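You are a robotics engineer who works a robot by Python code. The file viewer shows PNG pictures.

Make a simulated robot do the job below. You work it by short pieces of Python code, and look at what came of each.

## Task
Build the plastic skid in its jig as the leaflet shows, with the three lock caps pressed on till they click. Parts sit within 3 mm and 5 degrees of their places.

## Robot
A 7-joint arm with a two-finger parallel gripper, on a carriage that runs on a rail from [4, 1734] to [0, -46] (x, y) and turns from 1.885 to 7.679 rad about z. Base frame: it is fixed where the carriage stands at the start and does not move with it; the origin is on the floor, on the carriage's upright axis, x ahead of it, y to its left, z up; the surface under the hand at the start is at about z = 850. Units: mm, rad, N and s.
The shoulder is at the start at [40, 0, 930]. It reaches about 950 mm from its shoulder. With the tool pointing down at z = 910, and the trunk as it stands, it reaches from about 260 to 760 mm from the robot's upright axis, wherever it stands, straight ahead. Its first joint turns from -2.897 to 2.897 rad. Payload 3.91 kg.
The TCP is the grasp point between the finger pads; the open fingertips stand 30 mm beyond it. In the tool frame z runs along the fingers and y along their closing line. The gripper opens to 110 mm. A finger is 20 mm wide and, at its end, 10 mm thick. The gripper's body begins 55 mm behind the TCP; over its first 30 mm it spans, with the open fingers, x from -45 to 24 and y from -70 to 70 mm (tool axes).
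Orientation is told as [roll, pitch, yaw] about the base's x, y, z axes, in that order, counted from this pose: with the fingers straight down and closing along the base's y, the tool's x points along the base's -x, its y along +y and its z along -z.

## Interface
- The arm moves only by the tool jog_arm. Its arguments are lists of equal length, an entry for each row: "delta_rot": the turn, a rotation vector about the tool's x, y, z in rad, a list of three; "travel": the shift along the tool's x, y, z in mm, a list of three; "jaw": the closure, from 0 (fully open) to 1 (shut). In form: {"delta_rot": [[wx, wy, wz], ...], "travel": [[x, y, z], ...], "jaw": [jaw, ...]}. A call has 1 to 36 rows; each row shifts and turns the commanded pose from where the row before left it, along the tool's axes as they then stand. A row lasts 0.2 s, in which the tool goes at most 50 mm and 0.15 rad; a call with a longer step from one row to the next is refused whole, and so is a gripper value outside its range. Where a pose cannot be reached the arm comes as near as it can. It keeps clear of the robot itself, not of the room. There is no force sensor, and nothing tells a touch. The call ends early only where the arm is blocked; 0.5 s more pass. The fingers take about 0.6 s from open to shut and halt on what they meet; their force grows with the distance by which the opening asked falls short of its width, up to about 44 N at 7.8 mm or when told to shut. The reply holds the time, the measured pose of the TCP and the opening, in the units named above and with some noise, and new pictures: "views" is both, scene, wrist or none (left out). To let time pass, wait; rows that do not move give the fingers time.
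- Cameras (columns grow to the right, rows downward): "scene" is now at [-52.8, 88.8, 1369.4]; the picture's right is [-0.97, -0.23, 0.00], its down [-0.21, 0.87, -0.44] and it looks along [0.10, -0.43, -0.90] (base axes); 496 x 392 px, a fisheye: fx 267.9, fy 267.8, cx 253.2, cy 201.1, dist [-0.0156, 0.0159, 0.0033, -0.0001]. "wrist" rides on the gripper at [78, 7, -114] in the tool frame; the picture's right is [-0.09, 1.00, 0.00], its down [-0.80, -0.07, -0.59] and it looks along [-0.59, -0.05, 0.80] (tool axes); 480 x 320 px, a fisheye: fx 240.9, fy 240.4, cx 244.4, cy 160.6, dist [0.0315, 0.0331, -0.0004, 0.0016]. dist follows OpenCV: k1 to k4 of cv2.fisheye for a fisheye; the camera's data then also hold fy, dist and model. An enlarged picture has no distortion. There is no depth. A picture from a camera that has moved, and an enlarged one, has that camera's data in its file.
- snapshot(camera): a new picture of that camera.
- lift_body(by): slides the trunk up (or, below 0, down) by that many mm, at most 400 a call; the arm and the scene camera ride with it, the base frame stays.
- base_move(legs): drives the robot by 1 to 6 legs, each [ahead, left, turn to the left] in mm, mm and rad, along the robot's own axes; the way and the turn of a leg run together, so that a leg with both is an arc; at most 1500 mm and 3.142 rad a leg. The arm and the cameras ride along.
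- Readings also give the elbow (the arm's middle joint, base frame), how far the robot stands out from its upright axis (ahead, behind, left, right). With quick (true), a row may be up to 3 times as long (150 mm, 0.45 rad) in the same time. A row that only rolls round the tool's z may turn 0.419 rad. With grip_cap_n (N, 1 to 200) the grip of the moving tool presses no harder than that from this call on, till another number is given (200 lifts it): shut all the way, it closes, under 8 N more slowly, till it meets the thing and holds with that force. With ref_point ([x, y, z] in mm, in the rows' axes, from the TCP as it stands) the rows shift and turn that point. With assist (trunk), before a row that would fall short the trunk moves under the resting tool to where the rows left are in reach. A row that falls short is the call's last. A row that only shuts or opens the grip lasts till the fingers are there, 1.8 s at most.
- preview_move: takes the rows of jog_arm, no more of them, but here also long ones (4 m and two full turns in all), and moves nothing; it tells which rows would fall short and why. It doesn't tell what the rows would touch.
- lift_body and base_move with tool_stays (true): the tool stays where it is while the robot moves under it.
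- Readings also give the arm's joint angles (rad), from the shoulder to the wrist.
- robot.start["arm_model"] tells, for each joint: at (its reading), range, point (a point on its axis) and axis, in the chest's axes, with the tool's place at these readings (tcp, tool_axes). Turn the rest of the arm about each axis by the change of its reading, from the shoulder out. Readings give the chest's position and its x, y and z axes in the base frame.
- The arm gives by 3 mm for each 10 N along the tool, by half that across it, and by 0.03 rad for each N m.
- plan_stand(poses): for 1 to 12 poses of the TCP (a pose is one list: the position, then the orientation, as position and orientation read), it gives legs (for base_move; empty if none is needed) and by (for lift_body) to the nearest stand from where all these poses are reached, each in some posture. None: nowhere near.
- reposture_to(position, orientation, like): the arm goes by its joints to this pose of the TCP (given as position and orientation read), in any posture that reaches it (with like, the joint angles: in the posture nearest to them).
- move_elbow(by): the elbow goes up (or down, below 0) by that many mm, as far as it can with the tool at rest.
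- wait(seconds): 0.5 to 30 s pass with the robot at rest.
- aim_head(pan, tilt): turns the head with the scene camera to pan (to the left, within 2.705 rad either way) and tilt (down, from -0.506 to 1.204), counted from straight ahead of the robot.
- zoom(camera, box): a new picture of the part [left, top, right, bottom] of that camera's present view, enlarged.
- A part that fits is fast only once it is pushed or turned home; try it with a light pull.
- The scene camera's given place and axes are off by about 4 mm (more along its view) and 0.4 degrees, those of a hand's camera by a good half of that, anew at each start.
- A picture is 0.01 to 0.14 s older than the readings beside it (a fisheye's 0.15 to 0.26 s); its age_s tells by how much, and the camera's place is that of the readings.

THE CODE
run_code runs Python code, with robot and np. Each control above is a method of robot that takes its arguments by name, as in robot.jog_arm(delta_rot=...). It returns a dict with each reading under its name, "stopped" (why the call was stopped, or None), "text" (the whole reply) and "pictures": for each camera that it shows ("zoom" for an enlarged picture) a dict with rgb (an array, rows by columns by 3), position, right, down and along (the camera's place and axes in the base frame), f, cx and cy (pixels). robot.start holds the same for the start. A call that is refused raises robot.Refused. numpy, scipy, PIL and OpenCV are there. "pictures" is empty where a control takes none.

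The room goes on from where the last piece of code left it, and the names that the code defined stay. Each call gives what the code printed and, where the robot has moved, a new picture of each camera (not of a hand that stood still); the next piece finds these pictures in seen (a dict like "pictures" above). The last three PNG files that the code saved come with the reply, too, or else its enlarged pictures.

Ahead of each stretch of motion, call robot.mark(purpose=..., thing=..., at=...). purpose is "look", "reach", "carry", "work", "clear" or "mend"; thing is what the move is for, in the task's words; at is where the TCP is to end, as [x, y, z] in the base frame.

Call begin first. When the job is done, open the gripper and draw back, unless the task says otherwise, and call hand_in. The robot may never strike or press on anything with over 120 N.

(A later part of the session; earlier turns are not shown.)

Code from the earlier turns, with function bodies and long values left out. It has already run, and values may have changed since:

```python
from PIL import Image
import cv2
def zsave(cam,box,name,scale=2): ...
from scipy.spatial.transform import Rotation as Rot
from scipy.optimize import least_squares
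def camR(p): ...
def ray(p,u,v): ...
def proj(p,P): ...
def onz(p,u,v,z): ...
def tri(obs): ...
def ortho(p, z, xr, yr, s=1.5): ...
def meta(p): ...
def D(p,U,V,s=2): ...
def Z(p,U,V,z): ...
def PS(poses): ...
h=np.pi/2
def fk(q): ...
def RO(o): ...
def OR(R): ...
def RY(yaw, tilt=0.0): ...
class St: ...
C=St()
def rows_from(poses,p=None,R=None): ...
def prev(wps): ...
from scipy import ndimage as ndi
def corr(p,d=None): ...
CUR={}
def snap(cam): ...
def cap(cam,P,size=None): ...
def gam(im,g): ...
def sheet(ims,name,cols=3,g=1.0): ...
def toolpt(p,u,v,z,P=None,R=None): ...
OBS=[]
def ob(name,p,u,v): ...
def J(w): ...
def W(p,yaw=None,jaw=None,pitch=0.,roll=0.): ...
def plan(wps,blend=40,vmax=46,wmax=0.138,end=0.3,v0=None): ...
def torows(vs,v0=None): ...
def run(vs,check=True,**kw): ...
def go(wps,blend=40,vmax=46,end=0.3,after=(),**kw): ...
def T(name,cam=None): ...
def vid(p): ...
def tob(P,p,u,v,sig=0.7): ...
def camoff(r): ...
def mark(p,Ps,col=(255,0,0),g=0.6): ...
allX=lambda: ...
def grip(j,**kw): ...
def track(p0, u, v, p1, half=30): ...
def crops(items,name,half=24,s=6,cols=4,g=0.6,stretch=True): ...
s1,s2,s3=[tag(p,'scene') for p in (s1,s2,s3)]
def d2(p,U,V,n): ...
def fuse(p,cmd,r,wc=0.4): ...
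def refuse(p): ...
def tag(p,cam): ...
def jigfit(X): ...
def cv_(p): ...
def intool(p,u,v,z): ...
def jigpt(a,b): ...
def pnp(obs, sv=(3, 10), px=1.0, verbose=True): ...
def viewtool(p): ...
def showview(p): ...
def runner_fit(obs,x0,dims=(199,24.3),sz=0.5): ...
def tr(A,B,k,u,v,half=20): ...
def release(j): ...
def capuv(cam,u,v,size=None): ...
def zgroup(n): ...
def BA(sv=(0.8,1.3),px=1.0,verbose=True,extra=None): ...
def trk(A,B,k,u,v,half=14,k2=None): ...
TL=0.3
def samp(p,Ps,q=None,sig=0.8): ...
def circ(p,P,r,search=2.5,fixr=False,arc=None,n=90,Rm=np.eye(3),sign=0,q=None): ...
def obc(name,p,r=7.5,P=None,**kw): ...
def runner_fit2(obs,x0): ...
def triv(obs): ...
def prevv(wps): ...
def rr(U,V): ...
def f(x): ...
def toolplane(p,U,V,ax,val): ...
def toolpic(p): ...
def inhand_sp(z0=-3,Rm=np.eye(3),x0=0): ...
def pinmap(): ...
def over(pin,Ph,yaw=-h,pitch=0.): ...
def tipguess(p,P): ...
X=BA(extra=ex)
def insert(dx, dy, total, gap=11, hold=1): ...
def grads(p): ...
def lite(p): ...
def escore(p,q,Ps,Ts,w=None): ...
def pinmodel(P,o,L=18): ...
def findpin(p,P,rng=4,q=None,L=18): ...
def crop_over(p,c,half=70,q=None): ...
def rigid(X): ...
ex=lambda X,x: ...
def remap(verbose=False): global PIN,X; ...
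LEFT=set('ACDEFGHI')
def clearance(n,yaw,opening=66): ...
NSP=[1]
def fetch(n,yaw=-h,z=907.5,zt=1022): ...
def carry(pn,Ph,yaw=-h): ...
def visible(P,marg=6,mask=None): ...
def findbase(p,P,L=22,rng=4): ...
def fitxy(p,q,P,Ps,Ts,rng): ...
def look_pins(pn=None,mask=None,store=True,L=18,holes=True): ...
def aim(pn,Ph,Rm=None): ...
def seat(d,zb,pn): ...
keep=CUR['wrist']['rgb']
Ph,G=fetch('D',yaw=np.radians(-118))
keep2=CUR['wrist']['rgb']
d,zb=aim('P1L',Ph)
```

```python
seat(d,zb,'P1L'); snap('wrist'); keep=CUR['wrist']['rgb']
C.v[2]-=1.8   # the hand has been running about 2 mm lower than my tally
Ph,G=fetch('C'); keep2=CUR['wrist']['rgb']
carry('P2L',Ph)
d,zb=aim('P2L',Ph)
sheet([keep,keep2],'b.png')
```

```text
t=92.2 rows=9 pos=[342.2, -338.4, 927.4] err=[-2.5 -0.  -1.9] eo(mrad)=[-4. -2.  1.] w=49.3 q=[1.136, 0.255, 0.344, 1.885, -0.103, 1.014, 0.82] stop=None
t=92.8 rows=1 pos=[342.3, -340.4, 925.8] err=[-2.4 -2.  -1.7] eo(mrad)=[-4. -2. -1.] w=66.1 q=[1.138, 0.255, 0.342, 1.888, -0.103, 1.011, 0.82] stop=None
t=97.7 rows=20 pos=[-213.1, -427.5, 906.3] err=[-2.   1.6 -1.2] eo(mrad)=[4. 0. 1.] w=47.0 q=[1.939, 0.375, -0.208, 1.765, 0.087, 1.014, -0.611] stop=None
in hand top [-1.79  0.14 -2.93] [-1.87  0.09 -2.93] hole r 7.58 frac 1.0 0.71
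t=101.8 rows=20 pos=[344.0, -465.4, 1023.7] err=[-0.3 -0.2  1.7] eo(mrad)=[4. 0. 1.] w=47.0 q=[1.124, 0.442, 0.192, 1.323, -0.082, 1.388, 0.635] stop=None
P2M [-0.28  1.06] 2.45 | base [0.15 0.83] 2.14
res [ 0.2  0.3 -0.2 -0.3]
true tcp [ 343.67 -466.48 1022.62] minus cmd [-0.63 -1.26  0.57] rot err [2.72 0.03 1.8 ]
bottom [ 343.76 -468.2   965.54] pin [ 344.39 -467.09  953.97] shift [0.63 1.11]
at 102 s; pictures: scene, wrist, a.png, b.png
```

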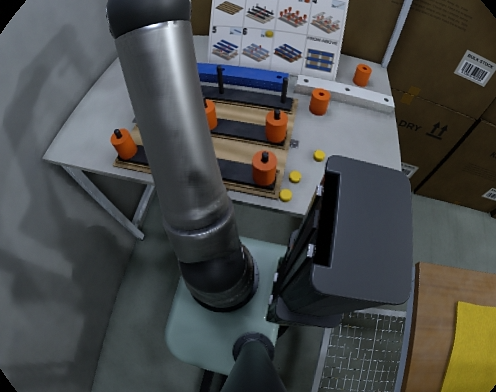

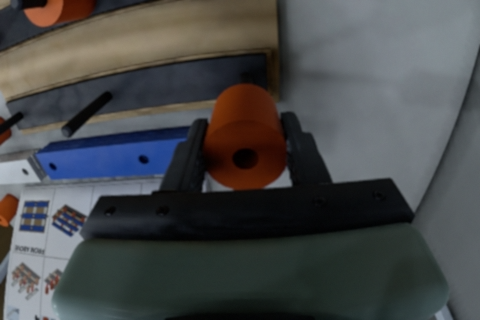

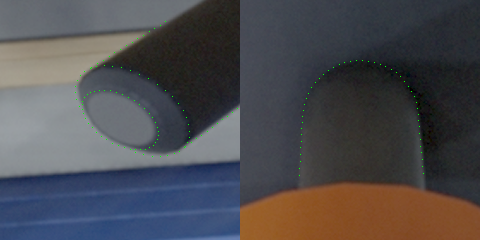

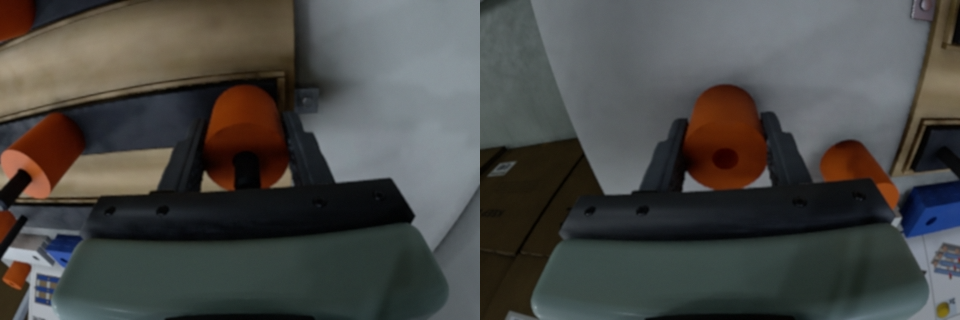

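```python
seat(d,zb,'P2L'); snap('wrist'); keep=CUR['wrist']['rgb']
Ph,G=fetch('A'); keep2=CUR['wrist']['rgb']
carry('P2M',Ph)
d,zb=aim('P2M',Ph)
sheet([keep,keep2],'b.png')
```

```text
t=103.7 rows=9 pos=[342.9, -463.9, 928.5] err=[-2.   0.2  1.8] eo(mrad)=[2. 0. 1.] w=47.0 q=[1.11, 0.489, 0.166, 1.518, -0.084, 1.143, 0.641] stop=None
t=104.4 rows=1 pos=[341.3, -461.6, 924.4] err=[-3.6  2.5 -2.3] eo(mrad)=[2. 0. 1.] w=66.0 q=[1.112, 0.487, 0.166, 1.527, -0.084, 1.134, 0.639] stop=None
t=108.8 rows=18 pos=[-104.5, -484.2, 910.6] err=[-1.4 -0.1  3.1] eo(mrad)=[1. 0. 3.] w=49.0 q=[1.808, 0.384, -0.066, 1.73, 0.028, 1.03, -0.316] stop=None
in hand top [-0.27  0.14  0.45] [-0.35  0.12  0.45] hole r 7.59 frac 1.0 0.82
t=111.7 rows=14 pos=[169.4, -463.4, 1035.7] err=[-0.1  2.6 -0.5] eo(mrad)=[1. 0. 3.] w=49.0 q=[1.393, 0.229, 0.113, 1.588, -0.026, 1.326, 0.291] stop=None
P2L [-0.38 -0.76] 2.66 | P2R [-1.66 -0.53] 3.02 | base [-0.94 -0.85] 2.03
res [ 0.1  0.3  0.3  0.4 -0.2 -0.7]
true tcp [ 170.15 -464.42 1035.22] minus cmd [ 0.61  1.59 -1.  ] rot err [ 1.17 -0.25  2.31]
bottom [ 170.29 -464.7   974.76] pin [ 169.66 -466.36  964.76] shift [-0.62 -1.67]
at 112 s; pictures: scene, wrist, a.png, b.png
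```

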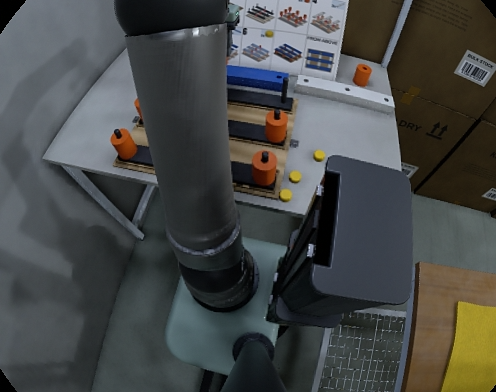

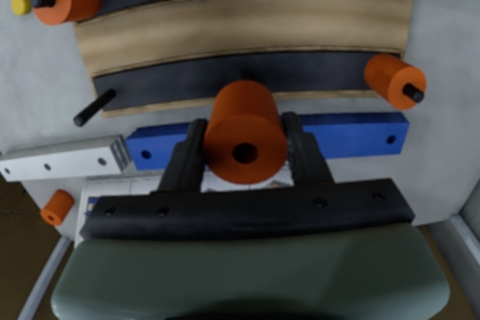

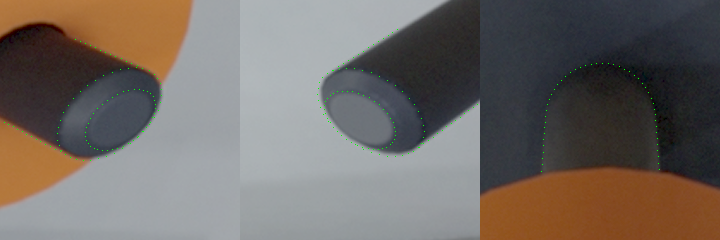

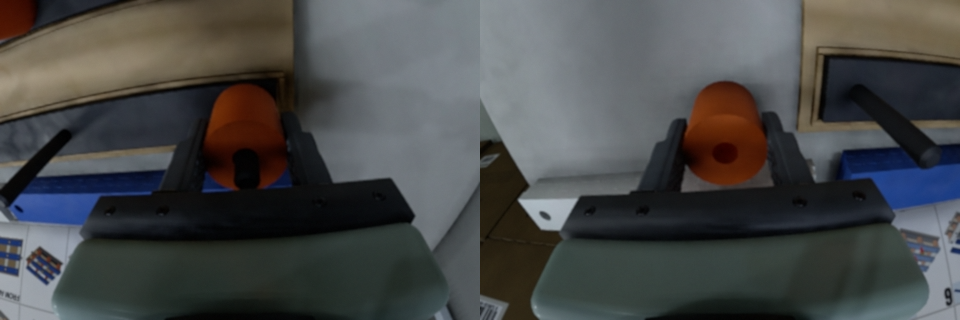

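```python
for n in ['bh_L','bh_R','wh_L','wh_M','wh_R','spG']:
    p=cap('wrist',X[n]); c=circ(p,X[n],7.4,search=3)
    if c: 
        print(n,c['P']-X[n],round(c['r'],2),round(c['frac'],2))
        if c['frac']>0.5: ob(n,lite(p),*c['uv'])
seat(d,zb,'P2M'); snap('wrist'); keep=CUR['wrist']['rgb']
yw=-1.85; P=X['spG']; Rg=RO([0,-TL,yw]); g=np.r_[P[:2],896]-Rg@[0,0,12]; print(g)
p0=C.v[:3].copy(); wps=[W([p0[0],p0[1],1022]),W([-120,-520,1020],yaw=-1.75,pitch=-0.2),W([g[0]+6,g[1]+20,975],yaw=yw,pitch=-TL),W(g,pitch=-TL)]
vs=plan(wps,blend=[30,90,35],v0=np.r_[C.v[:6],J(68)]); t=robot.preview_move(**torows(vs))['text']; print(t); assert 'every row' in t
robot.mark(purpose='clear',thing='orange spacer 8',at=[p0[0],p0[1],1022]); release(J(68)); NSP[0]=9
robot.mark(purpose='reach',thing='orange spacer 9',at=list(g))
go(wps,blend=[30,90,35],after=[J(68),1.0],check=False); LEFT.discard('G')
Rm=Rg.T@RO([0,0,yw]); top=Rg.T@(np.r_[P[:2],910]-g); print(top)
Ph,G=inhand_sp(z0=top[2],x0=top[0],Rm=Rm)
sheet([keep,G],'b.png')
```

```text
bh_L [ 1.22 -0.78  0.  ] 7.64 0.81
bh_R [ 1.55 -0.47  0.  ] 7.69 0.94
wh_L [ 1.75 -0.34  0.  ] 7.61 0.99
wh_M [ 2.29 -0.05  0.  ] 7.42 0.86
wh_R [ 2.53 -0.27  0.  ] 7.39 0.72
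spG [2.7  0.67 0.  ] 6.88 0.52
t=113.8 rows=10 pos=[168.4, -467.7, 931.4] err=[-0.5 -0.  -0.3] eo(mrad)=[3. 0. 3.] w=49.0 q=[1.374, 0.314, 0.087, 1.77, -0.03, 1.063, 0.291] stop=None
[-234.14 -667.03  907.46]
every row is in reach
t=114.4 rows=1 pos=[169.8, -467.5, 930.6] err=[ 0.9  0.2 -1.1] eo(mrad)=[3. 0. 3.] w=68.0 q=[1.374, 0.316, 0.087, 1.768, -0.03, 1.061, 0.291] stop=None
t=118.7 rows=17 pos=[-234.1, -666.1, 906.1] err=[ 0.   0.9 -1.4] eo(mrad)=[-1.  1.  2.] w=47.9 q=[1.911, 0.826, -0.12, 1.019, 0.148, 1.007, -0.19] stop=None
[-4.14 -0.   -1.37]
in hand top [-5.77  0.03 -1.24] [-5.86 -0.04 -1.21] hole r 7.58 frac 0.93 0.84
at 119 s; pictures: scene, wrist, b.png
```

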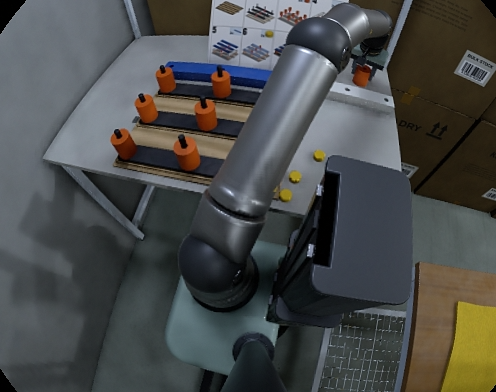

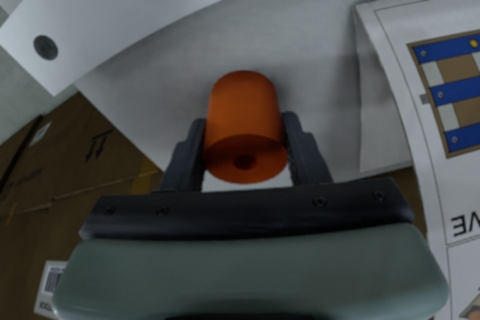

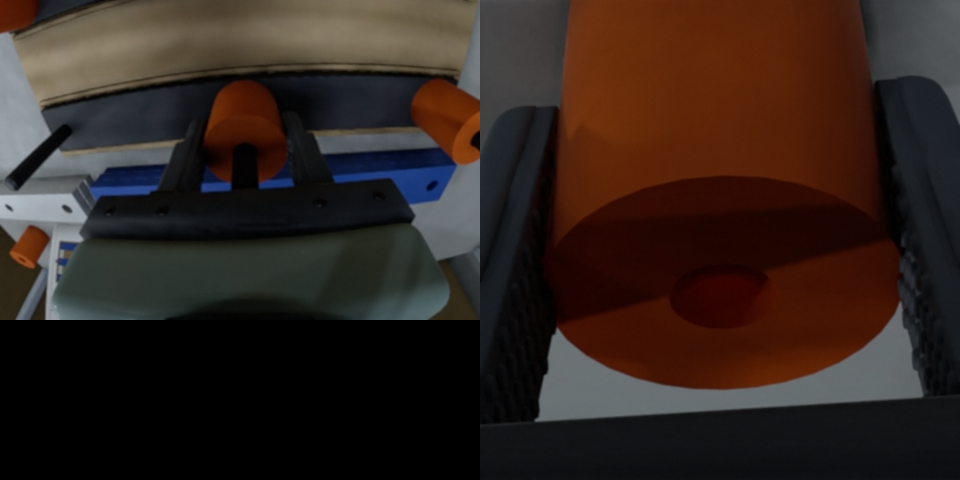

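```python
def scene_pins(names,L=14):
    snap('scene'); out=[]; ims=[]
    for n in names:
        p=cap('scene',PIN[n]); c=findpin(p,PIN[n],L=L); print(n,(c['P']-PIN[n])[:2],round(c['ratio'],2),end=' | '); out.append((n,lite(p),*c['uv'])); ims.append(crop_over(p,c,half=45))
    print(); return out,ims
SP1,ims=scene_pins(['P0L','P0M','P1L','P1M','P2L','P2M']); sheet(ims,'b.png',cols=6)
pn='P2R'; pin=PIN[pn]; t,dz=over(pin,Ph,-h,-TL); zh=pin[2]+11+60-dz
wps=[W([g[0]+3,g[1]+10,985],pitch=-TL),W([-110,-545,1046],yaw=-1.7,pitch=-TL),W([t[0],t[1],1047],yaw=-h,pitch=-TL),W([t[0],t[1],zh],pitch=-TL)]
robot.mark(purpose='carry',thing='orange spacer 9',at=[t[0],t[1],930])
go(wps,blend=[40,60,20],after=[1,1,1])
d,zb=aim(pn,Ph,Rm)
```

```text
P0L [ 0.06 -0.28] 2.16 | P0M [ 0.24 -0.11] 2.63 | P1L [-0.26 -0.56] 2.14 | P1M [-2.34  4.22] 1.73 | P2L [-0.6  -0.92] 1.97 | P2M [-0.87 -1.15] 1.88 | 
t=121.6 rows=14 pos=[-6.6, -459.6, 1022.5] err=[-1.6  0.8  0.4] eo(mrad)=[-1.  2.  4.] w=47.9 q=[1.66, 0.037, -0.026, 1.89, 0.044, 0.916, -0.141] stop=None
P2M [-1.16 -1.44] 2.37 | base [-1.62 -1.42] 1.99
res [ 0.   0.1  0.1 -0.1]
true tcp [  -4.58 -459.34 1022.21] minus cmd [0.45 1.06 0.13] rot err [0.33 0.92 2.9 ]
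bottom [  -4.65 -464.56  965.1 ] pin [  -5.06 -465.64  953.97] shift [-0.41 -1.08]
at 122 s; pictures: scene, wrist, b.png, a.png
```

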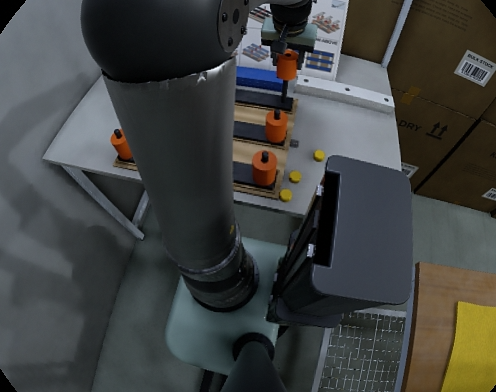

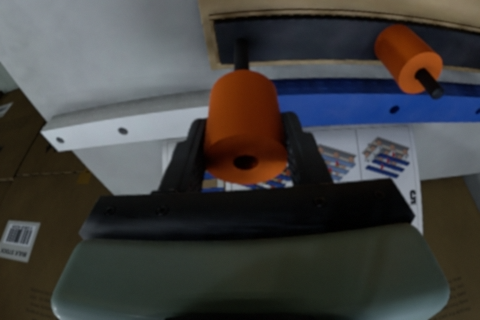

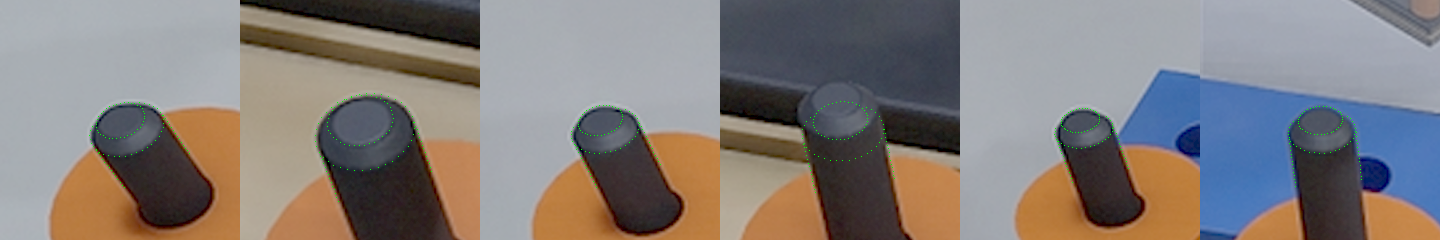

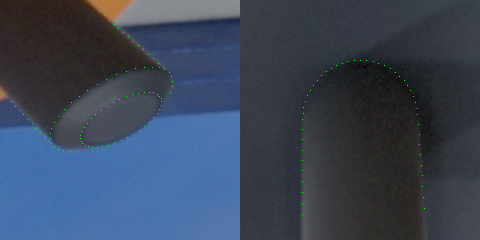

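```python
seat(d,zb,'P2R'); snap('wrist'); keep=CUR['wrist']['rgb']
remap(True)
SP2,ims=scene_pins(['P0R','P1R','P0L']); sheet(ims,'b.png',cols=6)
for n in ['wh_L','wh_M','wh_R','bh_L','bh_R']: print(n,X[n])
q=cv_(s3)
print([onz(q,U/2-.25,V/2-.25,886) for U,V in [(403,243),(376,365),(297,237),(264,366)]])
Wz=cap('scene',X['wh_M'],size=120); im=ortho(dict(cv_(Wz)),886,(-350,-10),(-610,-490),s=4); Image.fromarray(gam(im,.8)).save('a.png')
```

```text
t=123.5 rows=9 pos=[-7.6, -460.7, 928.1] err=[-2.2  0.8  0.9] eo(mrad)=[-1.  1.  3.] w=47.9 q=[1.644, 0.133, -0.049, 2.058, 0.07, 0.654, -0.175] stop=None
wrist [-0.48 -0.52 -0.18  1.27  0.79 -0.55] sd [0.57 0.62 0.54 1.26 1.08 1.22]
scene [ 0.02 -0.58  0.28  1.19  0.72  5.54] sd [1.25 1.19 1.31 1.77 1.61 1.63]
{'Pm': (965.2, 0.6), 'Po': (954.4, 0.6), 'bh': (885.7, 0.6), 'jig': (856.8, 0.6), 'pinm': (956.4, 0.7), 'pino': (945.9, 0.6), 'rim': (863.6, 0.6), 'sp': (909.6, 0.6), 'tab': (855.1, 0.6), 'wh': (885.8, 0.6)}
rms px 0.53 worst [('tabR', 'wrist', array([ 0. , -3.3])), ('r2n', 'wrist', array([-1.9,  0.9])), ('r1f', 'wrist', array([-1.8,  0.2])), ('r2f', 'wrist', array([0.9, 1.6]))]
P0R [-0.14 -0.05] 2.28 | P1R [0.35 0.18] 2.12 | P0L [ 0.06 -0.26] 2.18 | 
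wh_L [ -57.66 -562.92  885.82]
wh_M [-182.23 -564.07  885.82]
wh_R [-306.49 -565.26  885.82]
bh_L [ 370.5  -559.6   885.73]
bh_R [  21.78 -557.08  885.73]
[array([ -32.33, -587.33,  886.  ]), array([ -32.53, -536.44,  886.  ]), array([  -3.17, -583.17,  886.  ]), array([  -3.14, -529.24,  886.  ])]
at 124 s; pictures: scene, wrist, b.png, a.png
```

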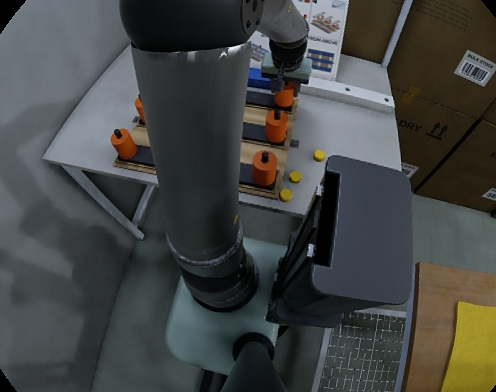

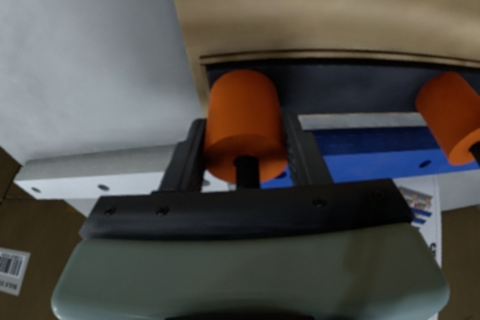

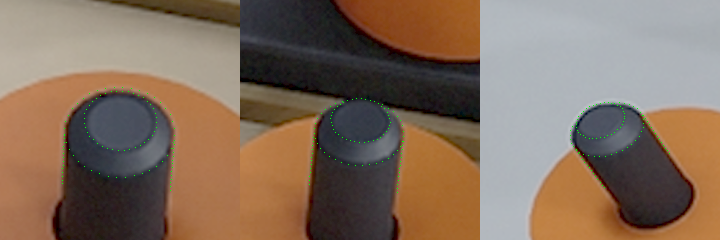

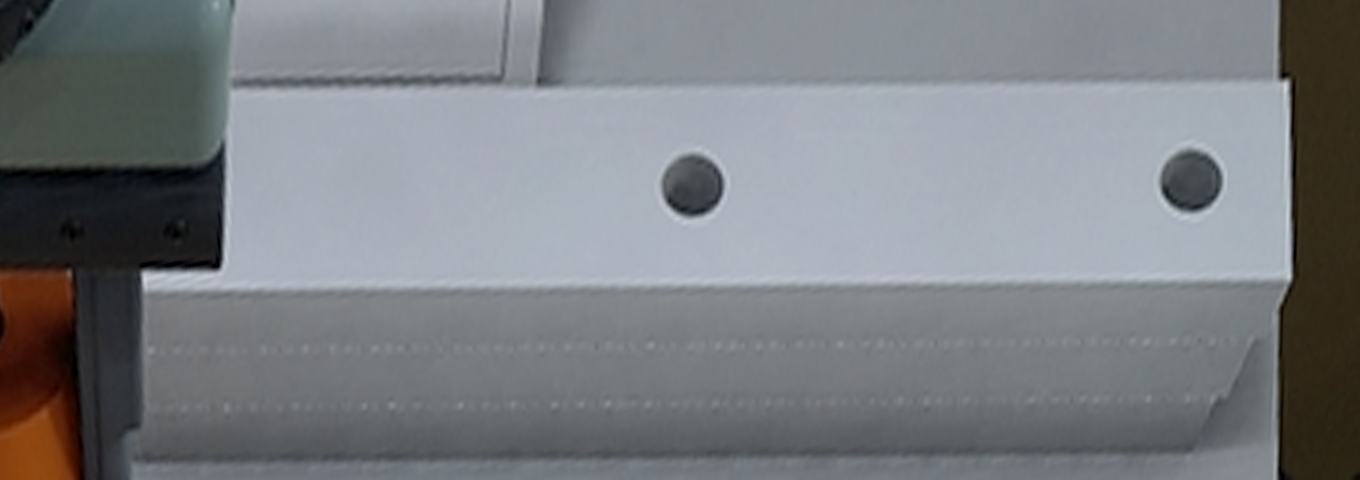

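```python
for o in SP1+SP2:
    if o[0]!='P1M': OBS.append(o)
remap(); print(PIN)
wy=np.arctan2(*(X['wh_L']-X['wh_R'])[1::-1]); wc=X['wh_M'].copy(); g=np.r_[wc[:2],wc[2]+30-8.0]; print(wy,g)
p0=C.v[:3].copy(); wps=[W([p0[0],p0[1],1020],pitch=-0.2),W([g[0],g[1],1005],yaw=-np.pi+wy),W(g)]
vs=plan(wps,blend=[30,45],v0=np.r_[C.v[:6],J(68)]); t=robot.preview_move(**torows(vs))['text']; print(t); assert 'every row' in t
robot.mark(purpose='clear',thing='orange spacer 9',at=[p0[0],p0[1],1020]); release(J(68))
robot.mark(purpose='reach',thing='first white cross board',at=list(g))
go(wps,blend=[30,45],end=0.2,after=[J(68)]*3,check=False)
snap('wrist'); snap('scene')
K0=capuv('wrist',245,130,size=200); Sk=cap('scene',g-[0,0,20])
sheet([K0,Sk],'a.png',g=0.8)
```

```text
{'P0L': array([ 344.8 , -218.13,  954.41]), 'P0M': array([ 170.11, -217.74,  965.2 ]), 'P0R': array([  -4.6 , -217.36,  954.41]), 'P1L': array([ 342.86, -341.57,  954.41]), 'P1M': array([ 168.15, -341.17,  965.2 ]), 'P1R': array([  -6.55, -340.78,  954.41]), 'P2L': array([ 342.81, -466.49,  954.41]), 'P2M': array([ 168.1 , -465.89,  965.2 ]), 'P2R': array([  -6.61, -465.26,  954.41])}
0.009418330584224066 [-182.16 -564.01  907.8 ]
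every row is in reach
t=124.1 rows=1 pos=[-7.8, -460.7, 928.0] err=[-2.4  0.8  0.8] eo(mrad)=[-1.  1.  3.] w=68.0 q=[1.644, 0.133, -0.049, 2.058, 0.07, 0.654, -0.173] stop=None
t=128.2 rows=20 pos=[-185.3, -563.9, 908.1] err=[-3.1  0.1  0.3] eo(mrad)=[-1.  1.  2.] w=68.0 q=[1.785, 0.656, -0.265, 1.309, 0.173, 1.197, 1.07] stop=None
at 128 s; pictures: scene, wrist, a.png
```

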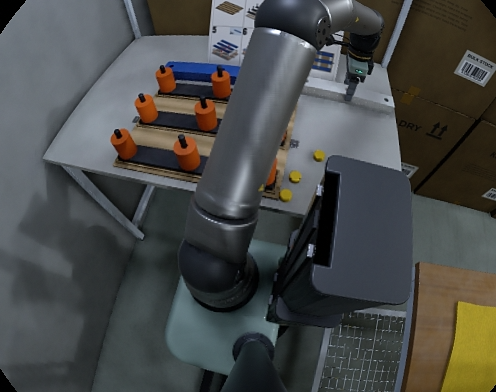

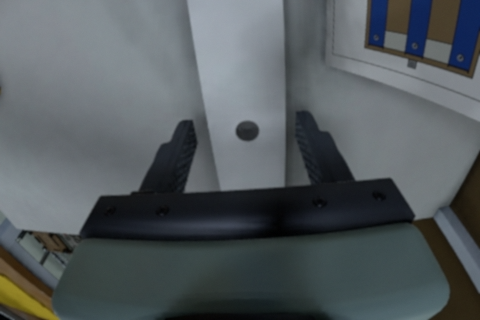

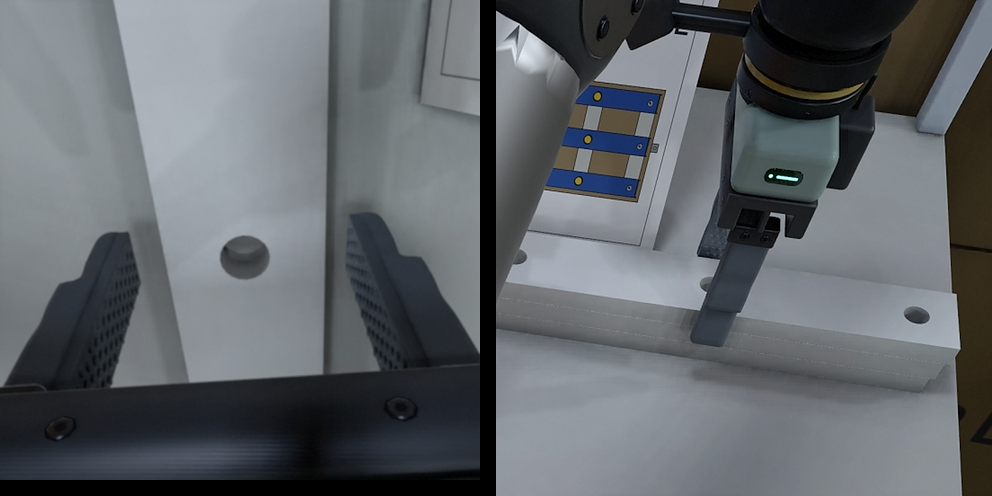

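```python
def edgepts(p,q,Ps,Ts,rng):
    uv=proj(q,Ps); t=proj(q,Ps+0.05*Ts)-uv; t/=np.linalg.norm(t,axis=1)[:,None]; nn=np.c_[-t[:,1],t[:,0]]
    gx,gy=grads(p); H,Wd=gx.shape[:2]; s=np.arange(-rng,rng+.01,0.5)
    U=uv[:,None]+nn[:,None]*s[None,:,None]; ok=((U>2)&(U<[Wd-3,H-3])).all((1,2))
    g=np.stack([ndi.map_coordinates(gx[...,k],[U[...,1],U[...,0]],order=1,mode='nearest')*nn[:,:1]+ndi.map_coordinates(gy[...,k],[U[...,1],U[...,0]],order=1,mode='nearest')*nn[:,1:] for k in range(3)],-1)
    g=np.linalg.norm(g,axis=2); k=g.argmax(1); ok&=(k>0)&(k<len(s)-1); kk=np.clip(k,1,len(s)-2); i=np.arange(len(k))
    dd=0.5*(g[i,kk-1]-g[i,kk+1])/(g[i,kk-1]-2*g[i,kk]+g[i,kk+1]-1e-9)
    return uv+nn*(s[kk]+0.5*dd)[:,None],nn,ok
def board_fit(w,z0=22,x0=0,y0=0,free_w=False,closed=False,name='a.png',rngs=(3.5,1.5,0.6)):
    pics=[capuv('wrist',246,135),capuv('wrist',238,50,size=115),capuv('wrist',248,150,size=115)]; qs=[toolpic(p) for p in pics]
    th=np.linspace(0,2*np.pi,50,endpoint=False); circP=np.c_[np.cos(th),np.sin(th),0*th]; circT=np.c_[-np.sin(th),np.cos(th),0*th]
    xs1=np.linspace(26,80,40); xs2=np.linspace(-55,-36 if closed else 20,20)
    def model(x):
        R=Rot.from_euler('xyz',x[3:6]).as_matrix(); out=[]
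        out.append((circP*x[7],circT))
        for xs in (xs1,xs2): out.append((np.r_[np.c_[xs,xs*0+x[6],xs*0],np.c_[xs,xs*0-x[6],xs*0]],np.tile([1.,0,0],(2*len(xs),1))))
        return [(P@R.T+x[:3],T@R.T) for P,T in out]
    x=np.array([x0,y0,z0,0,0,0,w/2,7.55])
    for rg in rngs:
        E=[edgepts(p,q,P,T,rg*q['f']/150) for p,q,(P,T) in zip(pics,qs,model(x))]
        def f(x):
            res=[(((proj(q,P)-e)*nn).sum(1)*ok)*150/q['f']/0.1 for q,(P,T),(e,nn,ok) in zip(qs,model(x),E)]
            return np.r_[np.concatenate(res),x[3]/0.001,x[4]/0.003,(x[6]-w/2)/(1 if free_w else 0.01),(x[7]-7.55)/0.1,(x[2]-z0)/(0.05 if free_w else 3)]
        s=least_squares(f,x,loss='cauchy',f_scale=max(1,rg*3),x_scale=[1,1,1,.01,.01,.01,1,1]); x=s.x
    print('board in tool',x[:3],'mrad',x[3:6]*1e3,'w',round(2*x[6],2),'r',round(x[7],2),'inl',round((np.abs(s.fun)<1.5).mean(),2))
    ims=[]
    for p,q,(P,T) in zip(pics,qs,model(x)):
        im=gam(p['rgb'],0.7).copy()
        for u,v in proj(q,P): cv2.circle(im,(int(round(u)),int(round(v))),1,(255,0,0),-1)
        ims.append(im)
    sheet(ims,name); return x
bx=board_fit(49.8)
print(CUR['wrist']['raw']['tcp'])
c=circ(Sk,X['wh_R'],7.5); print(c)
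```

```text
board in tool [ 2.01  1.63 22.56] mrad [-0.15 -0.94 -0.35] w 49.8 r 7.8 inl 0.98
[-184.33 -563.95  907.84]
{'P': array([-307.05, -565.1 ,  885.8 ]), 'r': np.float64(7.497049233733857), 'rms': np.float64(0.12824724377587024), 'frac': np.float64(0.7222222222222222), 'uv': array([420.24, 314.65])}
at 128 s; pictures: a.png
```

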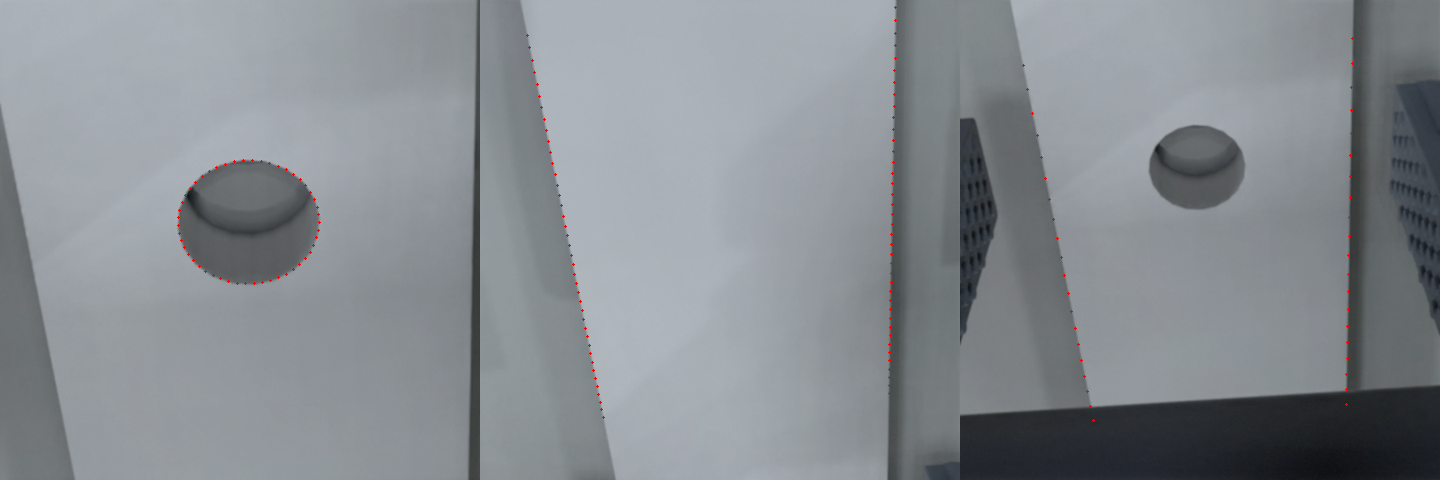

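```python
grip(1.0); snap('wrist')
bx=board_fit(49.8,z0=22.5,x0=2,closed=True,name='b.png')
def colfit(names):
    P=np.array([PIN[n] for n in names]); c=P[:,:2].mean(0); d=P[0,:2]-P[2,:2]
    return c,np.arctan2(d[1],d[0]),P[:,2].max()
def board_target(names,bx):
    c,az,zt=colfit(names)     # tool x is to point from names[2] to names[0]
    yaw=az-np.pi+bx[5]; yaw=(yaw+np.pi+1)%(2*np.pi)-np.pi-1
    R=RO([0,0,yaw]); return c-(R@bx[:3])[:2],yaw,zt
names=['P0L','P1L','P2L']; t,yw,zt=board_target(names,bx); zh=zt+10+12+bx[2]; print(t,yw,zh)
p0=C.v[:3].copy()
robot.mark(purpose='carry',thing='first white cross board',at=[t[0],t[1],942+bx[2]])
go([W([p0[0],p0[1],1028]),W([t[0],t[1],1028],yaw=yw),W([t[0],t[1],zh])],blend=[50,24],after=[1,1,1])
snap('wrist')
bx=board_fit(49.8,z0=bx[2],x0=bx[0],closed=True,name='c.png')
```

```text
t=129.2 rows=1 pos=[-185.3, -563.9, 908.3] err=[-3.1  0.1  0.5] eo(mrad)=[-1.  1.  2.] w=49.8 q=[1.785, 0.654, -0.265, 1.309, 0.173, 1.197, 1.068] stop=None
board in tool [ 1.99 -0.04 22.82] mrad [-0.22 -1.62  0.03] w 49.8 r 7.8 inl 0.97
[ 343.51 -344.05] -1.5787794139782512 999.233873992426
t=133.3 rows=20 pos=[340.7, -346.2, 997.4] err=[-2.8 -2.1 -1.8] eo(mrad)=[ 1. -3. -0.] w=49.8 q=[1.096, 0.197, 0.279, 1.749, -0.056, 1.203, 0.777] stop=None
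board in tool [ 3.02 -0.08 22.68] mrad [ 0.03 -0.11  0.51] w 49.8 r 7.01 inl 0.87
at 133 s; pictures: scene, wrist, b.png, c.png
```

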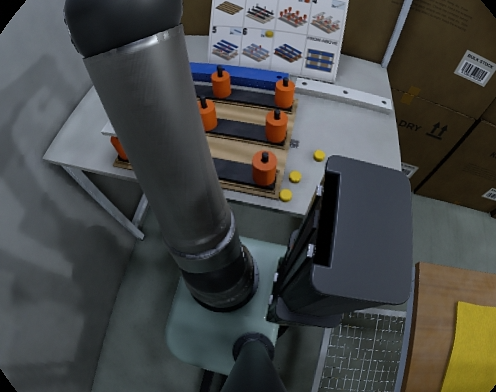

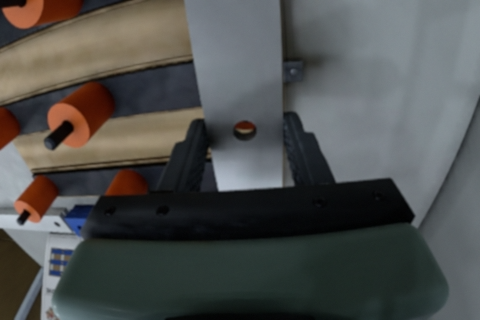

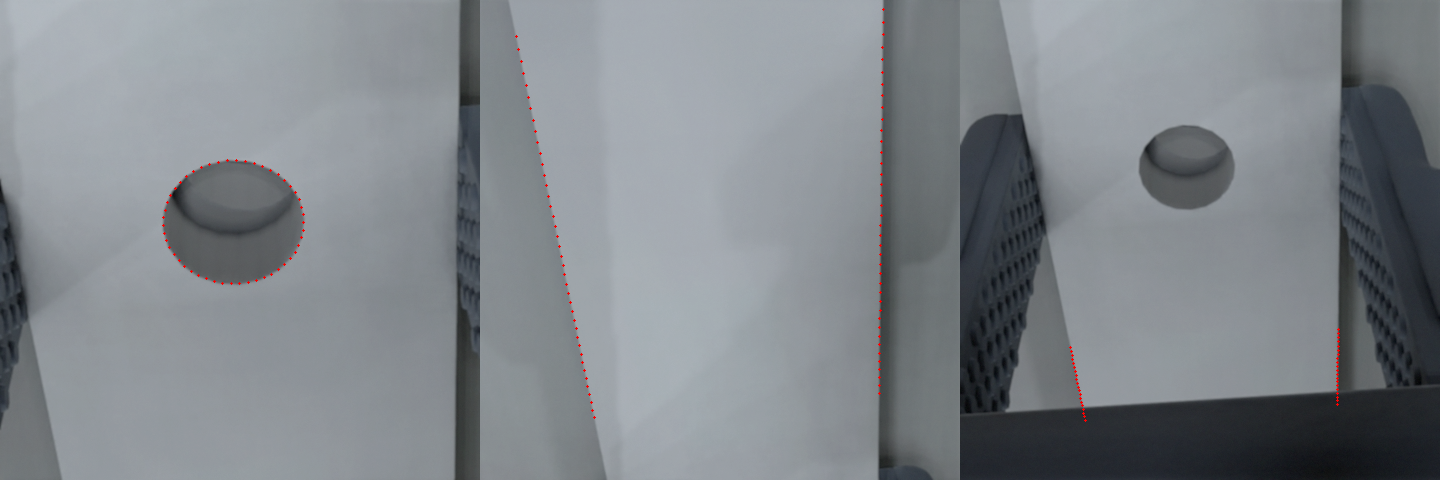

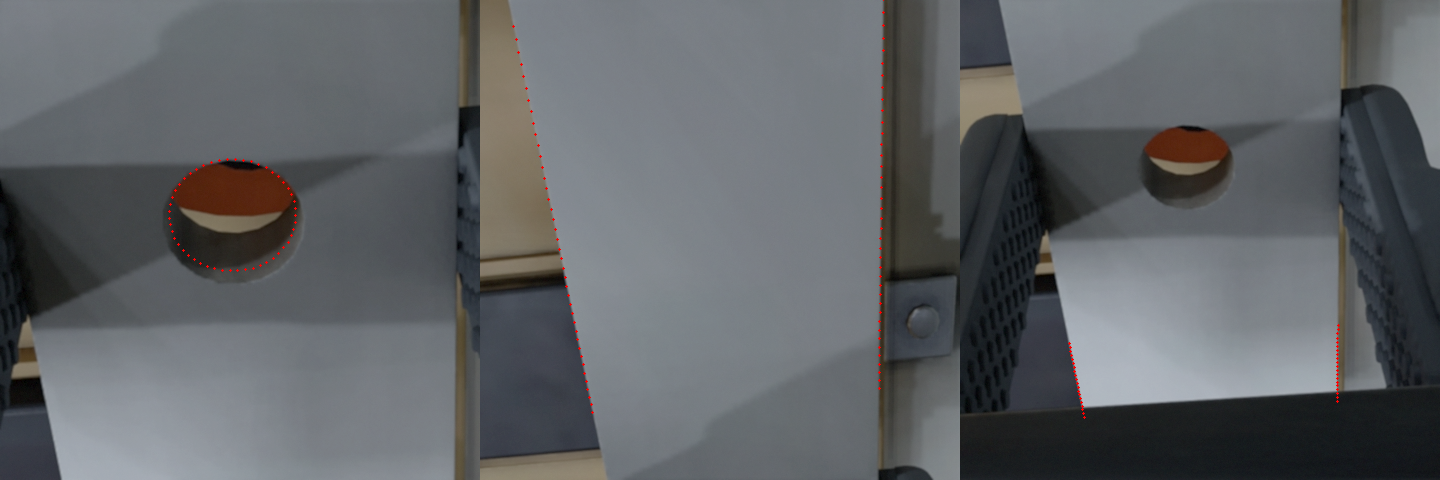

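```python
bx=np.array([1.99,-0.04,22.75,0,-0.001,0.0003,24.9,7.8])
MB=np.array([(97,190),(160,187),(185,115),(180,-10),(290,-10),(287,105),(315,105),(350,177),(392,173),(420,215),(455,290),(455,330),(45,330),(48,295),(74,232)],np.float32)
obs,ims=look_pins(mask=MB,L=14,holes=False,store=False)
p=cap('wrist',PIN['P2R']); c=findpin(p,PIN['P2R'],L=14); print('P2R',c['P']-PIN['P2R'],c['ratio']); ims.append(crop_over(p,c))
if c['ratio']>1.7: obs.append((p,*c['uv'],PIN['P2R']))
pt=cap('wrist',X['tabL']); ct=circ(pt,X['tabL'],4.2,search=2.5); print(ct)
th=np.linspace(0,2*np.pi,40); ct['pts']=ct['P']+ct['r']*np.c_[np.cos(th),np.sin(th),0*th]; ims.append(crop_over(pt,ct))
sheet(ims,'a.png',cols=5)
snap('scene'); Sb=cap('scene',[345,-217,975]); sheet([mark(Sb,allX()),mark(pt,allX())],'b.png')
```

```text
P1M [-0.52  0.09] 3.24 | P2R [-0.98 -0.06  0.  ] 2.508557511782564
{'P': array([ 396.99, -341.65,  855.04]), 'r': np.float64(4.878292779354878), 'rms': np.float64(0.06620995827674055), 'frac': np.float64(0.9555555555555556), 'uv': array([229.94, 258.  ])}
at 133 s; pictures: a.png, b.png
```

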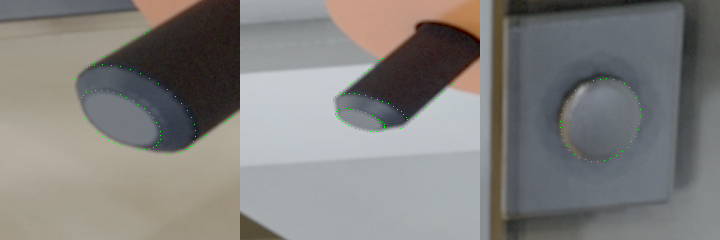

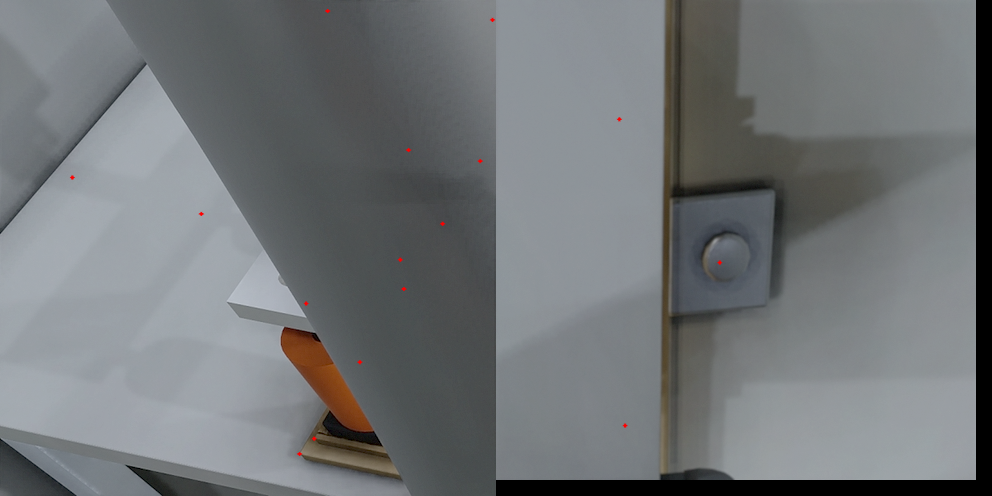

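```python
obs.append((pt,231,259,X['tabL']))
pnp(obs,sv=(1.5,1.5))
def board_aim(p,names,bx,pitch):
    Pt,Rt=viewtool(p); Rb=Rt@Rot.from_euler('xyz',bx[3:6]).as_matrix(); c=Pt+Rt@bx[:3]
    Hs=np.array([c+Rb@[s*pitch,0,12] for s in (1,0,-1)]); P=np.array([PIN[n] for n in names]); e=P[:,:2]-Hs[:,:2]
    ax=Rb[:2,0]; nrm=np.array([-ax[1],ax[0]]); dyaw=(e[0]-e[2])@nrm/(2*pitch)
    print('holes(bottom)',Hs,'\nerr',e,'\nshift',e.mean(0),'dyaw',round(dyaw*1e3,1),'tilt mrad',round((Hs[0,2]-Hs[2,2])/(2*pitch)*1e3,1))
    return e.mean(0),dyaw,Hs[1,2]
d,dyaw,zb=board_aim(pt,names,bx,124.4)
print(X['tabL'],onz(cv_(Sb),227,302,zb+12),onz(cv_(Sb),240,316,zb))
```

```text
res [ 0.1 -0.5  0.1  0.7 -0.3  0.1]
true tcp [ 340.89 -346.51  996.47] minus cmd [-2.63 -2.46 -2.76] rot err [ 0.42 -1.88 -1.65]
holes(bottom) [[ 342.17 -220.12  961.65]
 [ 340.93 -344.52  961.72]
 [ 339.7  -468.91  961.79]] 
err [[2.64 2.  ]
 [1.93 2.95]
 [3.12 2.42]] 
shift [2.56 2.46] dyaw 1.9 tilt mrad -0.6
[ 395.64 -342.34  855.04] [ 366.35 -195.28  973.72] [ 367.35 -196.61  961.72]
at 133 s; pictures: none, as the robot has not moved
```

```python
def lower_board(d,dyaw,zb,ztip,zseat,extra=0.3):
    v=C.v.copy(); v[0]+=d[0]; v[1]+=d[1]; v[5]+=dyaw; z0=v[2]; gap=zb-ztip; total=zb-zseat+extra
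    ds=[gap*0.25,gap*0.7,gap+2,gap+6]; n=max(1,int(np.ceil((total-3-ds[-1])/7))); ds+=list(np.linspace(ds[-1],total-3,n+1)[1:])+[total]*3
    vs=[]
    for k in ds: u=v.copy(); u[2]=z0-k; vs.append(u)
    return run(vs)
lower_board(d,dyaw,zb,954.4,930.3)
snap('wrist'); snap('scene')
Sb=cap('scene',[345,-217,940]); K=capuv('wrist',245,130,size=130); sheet([Sb,K],'a.png',g=0.7)
```

```text
t=135.4 rows=10 pos=[343.1, -341.4, 967.3] err=[-3.   0.2 -0.2] eo(mrad)=[-1. -3. -3.] w=49.8 q=[1.08, 0.216, 0.274, 1.808, -0.065, 1.122, 0.796] stop=None
at 135 s; pictures: scene, wrist, a.png
```

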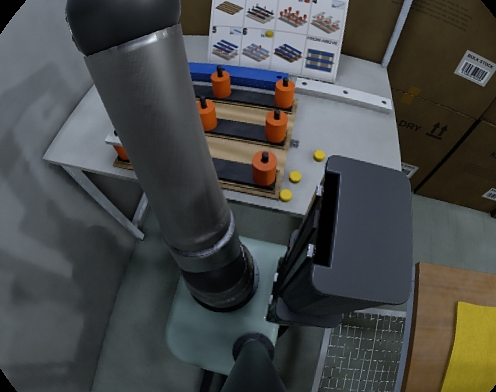

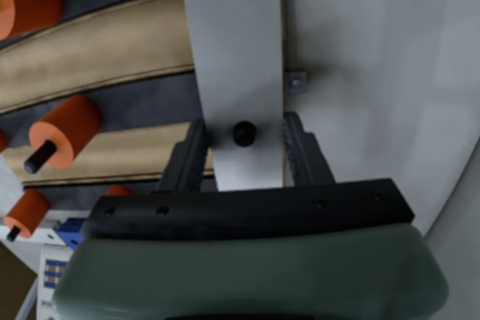

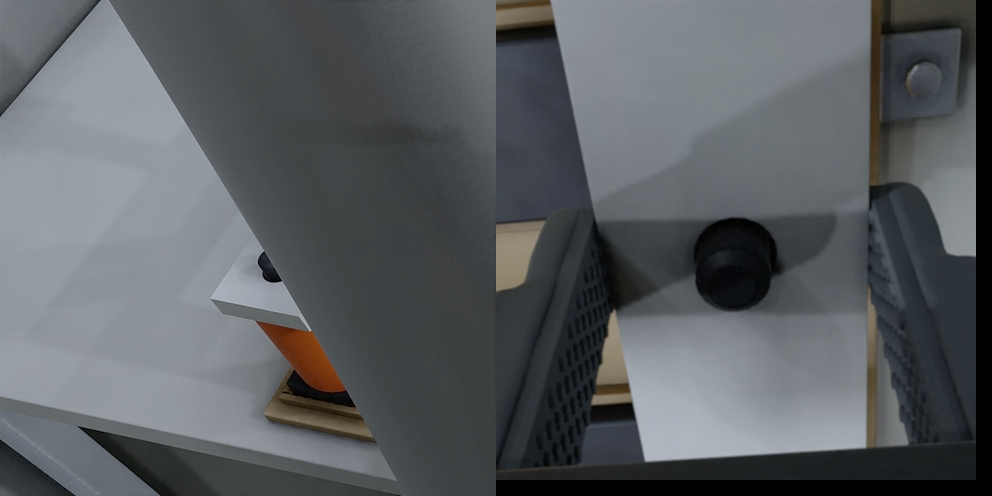

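```python
def hgt(p,u,v,xy):
    q=cv_(p); dd=ray(q,u,v); o=q['position']; s=((np.array(xy)-o[:2])@dd[:2])/(dd[:2]@dd[:2]); return o+s*dd
print('near-left top corner',hgt(Sb,211,299,[369.9,-193.5]))
def stack(names,z):
    snap('scene'); out=[]; ims=[]
    for P in names:
        P=np.r_[P[:2],z]; p=cap('scene',P); best=None
        for dx in (-4,0,4):
            c=circ(p,P+[dx,0,0],7.6,search=3.5)
            if c and abs(c['r']-7.6)<0.5 and (best is None or c['frac']>best['frac']): best=c
        c=best
        if c is None: print('none'); out.append(None); continue
        print(c['P'],round(c['r'],2),round(c['frac'],2)); out.append(c['P'])
        th=np.linspace(0,2*np.pi,40); c['pts']=c['P']+c['r']*np.c_[np.cos(th),np.sin(th),0*th]; ims.append(crop_over(p,c,half=40))
    sheet(ims,'a.png'); return out
WH=stack([X['wh_L'],X['wh_M'],X['wh_R']],X['wh_M'][2]-12)
```

```text
near-left top corner [ 370.65 -192.36  942.72]
[ -55.08 -562.51  873.8 ] 7.47 0.74
[-179.36 -564.05  873.8 ] 7.39 0.66
[-304.25 -565.28  873.8 ] 7.36 0.72
at 135 s; pictures: a.png
```

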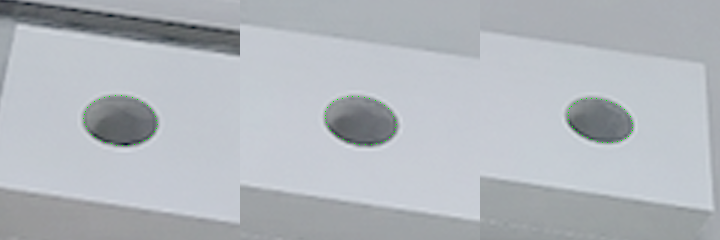

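```python
C.v[0]-=2.2
def reach_board(Hs,thing,prev,yaw0=-np.pi,depth=8.0,opening=68,zt=1018):
    ok=[p for p in Hs if p is not None]; wy=np.arctan2(*(ok[0]-ok[-1])[1::-1]); wc=(Hs[0]+Hs[2])/2 if Hs[1] is None else Hs[1]
    g=np.r_[wc[:2],wc[2]+30-depth]; p0=C.v[:3].copy()
    wps=[W([p0[0],p0[1],zt]),W([g[0],g[1],zt-3],yaw=yaw0+wy),W(g)]
    vs=plan(wps,blend=[25,45],v0=np.r_[C.v[:6],J(opening)],end=0.2); t=robot.preview_move(**torows(vs))['text']; assert 'every row' in t,t
    robot.mark(purpose='clear',thing=prev,at=[p0[0],p0[1],zt]); release(J(opening))
    robot.mark(purpose='reach',thing=thing,at=list(g))
    go(wps,blend=[25,45],end=0.2,after=[J(opening)]*3,check=False); snap('wrist')
reach_board(WH,'second white cross board','first white cross board')
bx=board_fit(49.8)
SP3,ims=scene_pins(['P0L','P0M','P1L','P2L','P2M'],L=9); sheet(ims,'b.png',cols=6)
```

```text
t=136.0 rows=1 pos=[346.6, -341.0, 968.0] err=[2.7 0.6 0.5] eo(mrad)=[-1. -3. -2.] w=67.4 q=[1.079, 0.218, 0.276, 1.806, -0.065, 1.124, 0.798] stop=None
t=140.3 rows=21 pos=[-179.0, -564.1, 896.1] err=[ 0.4 -0.   0.3] eo(mrad)=[-3. -0. -2.] w=67.4 q=[1.775, 0.663, -0.269, 1.332, 0.182, 1.169, 1.072] stop=None
board in tool [-0.05  0.75 21.87] mrad [-0.24 -2.08 -1.15] w 49.8 r 7.8 inl 0.98
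P0L [0.61 0.68] 2.34 | P0M [0.27 0.4 ] 2.48 | P1L [ 0.8  -0.54] 2.14 | P2L [ 0.16 -0.26] 2.07 | P2M [ 0.38 -0.71] 1.93 |
at 140 s; pictures: scene, wrist, a.png, b.png
```

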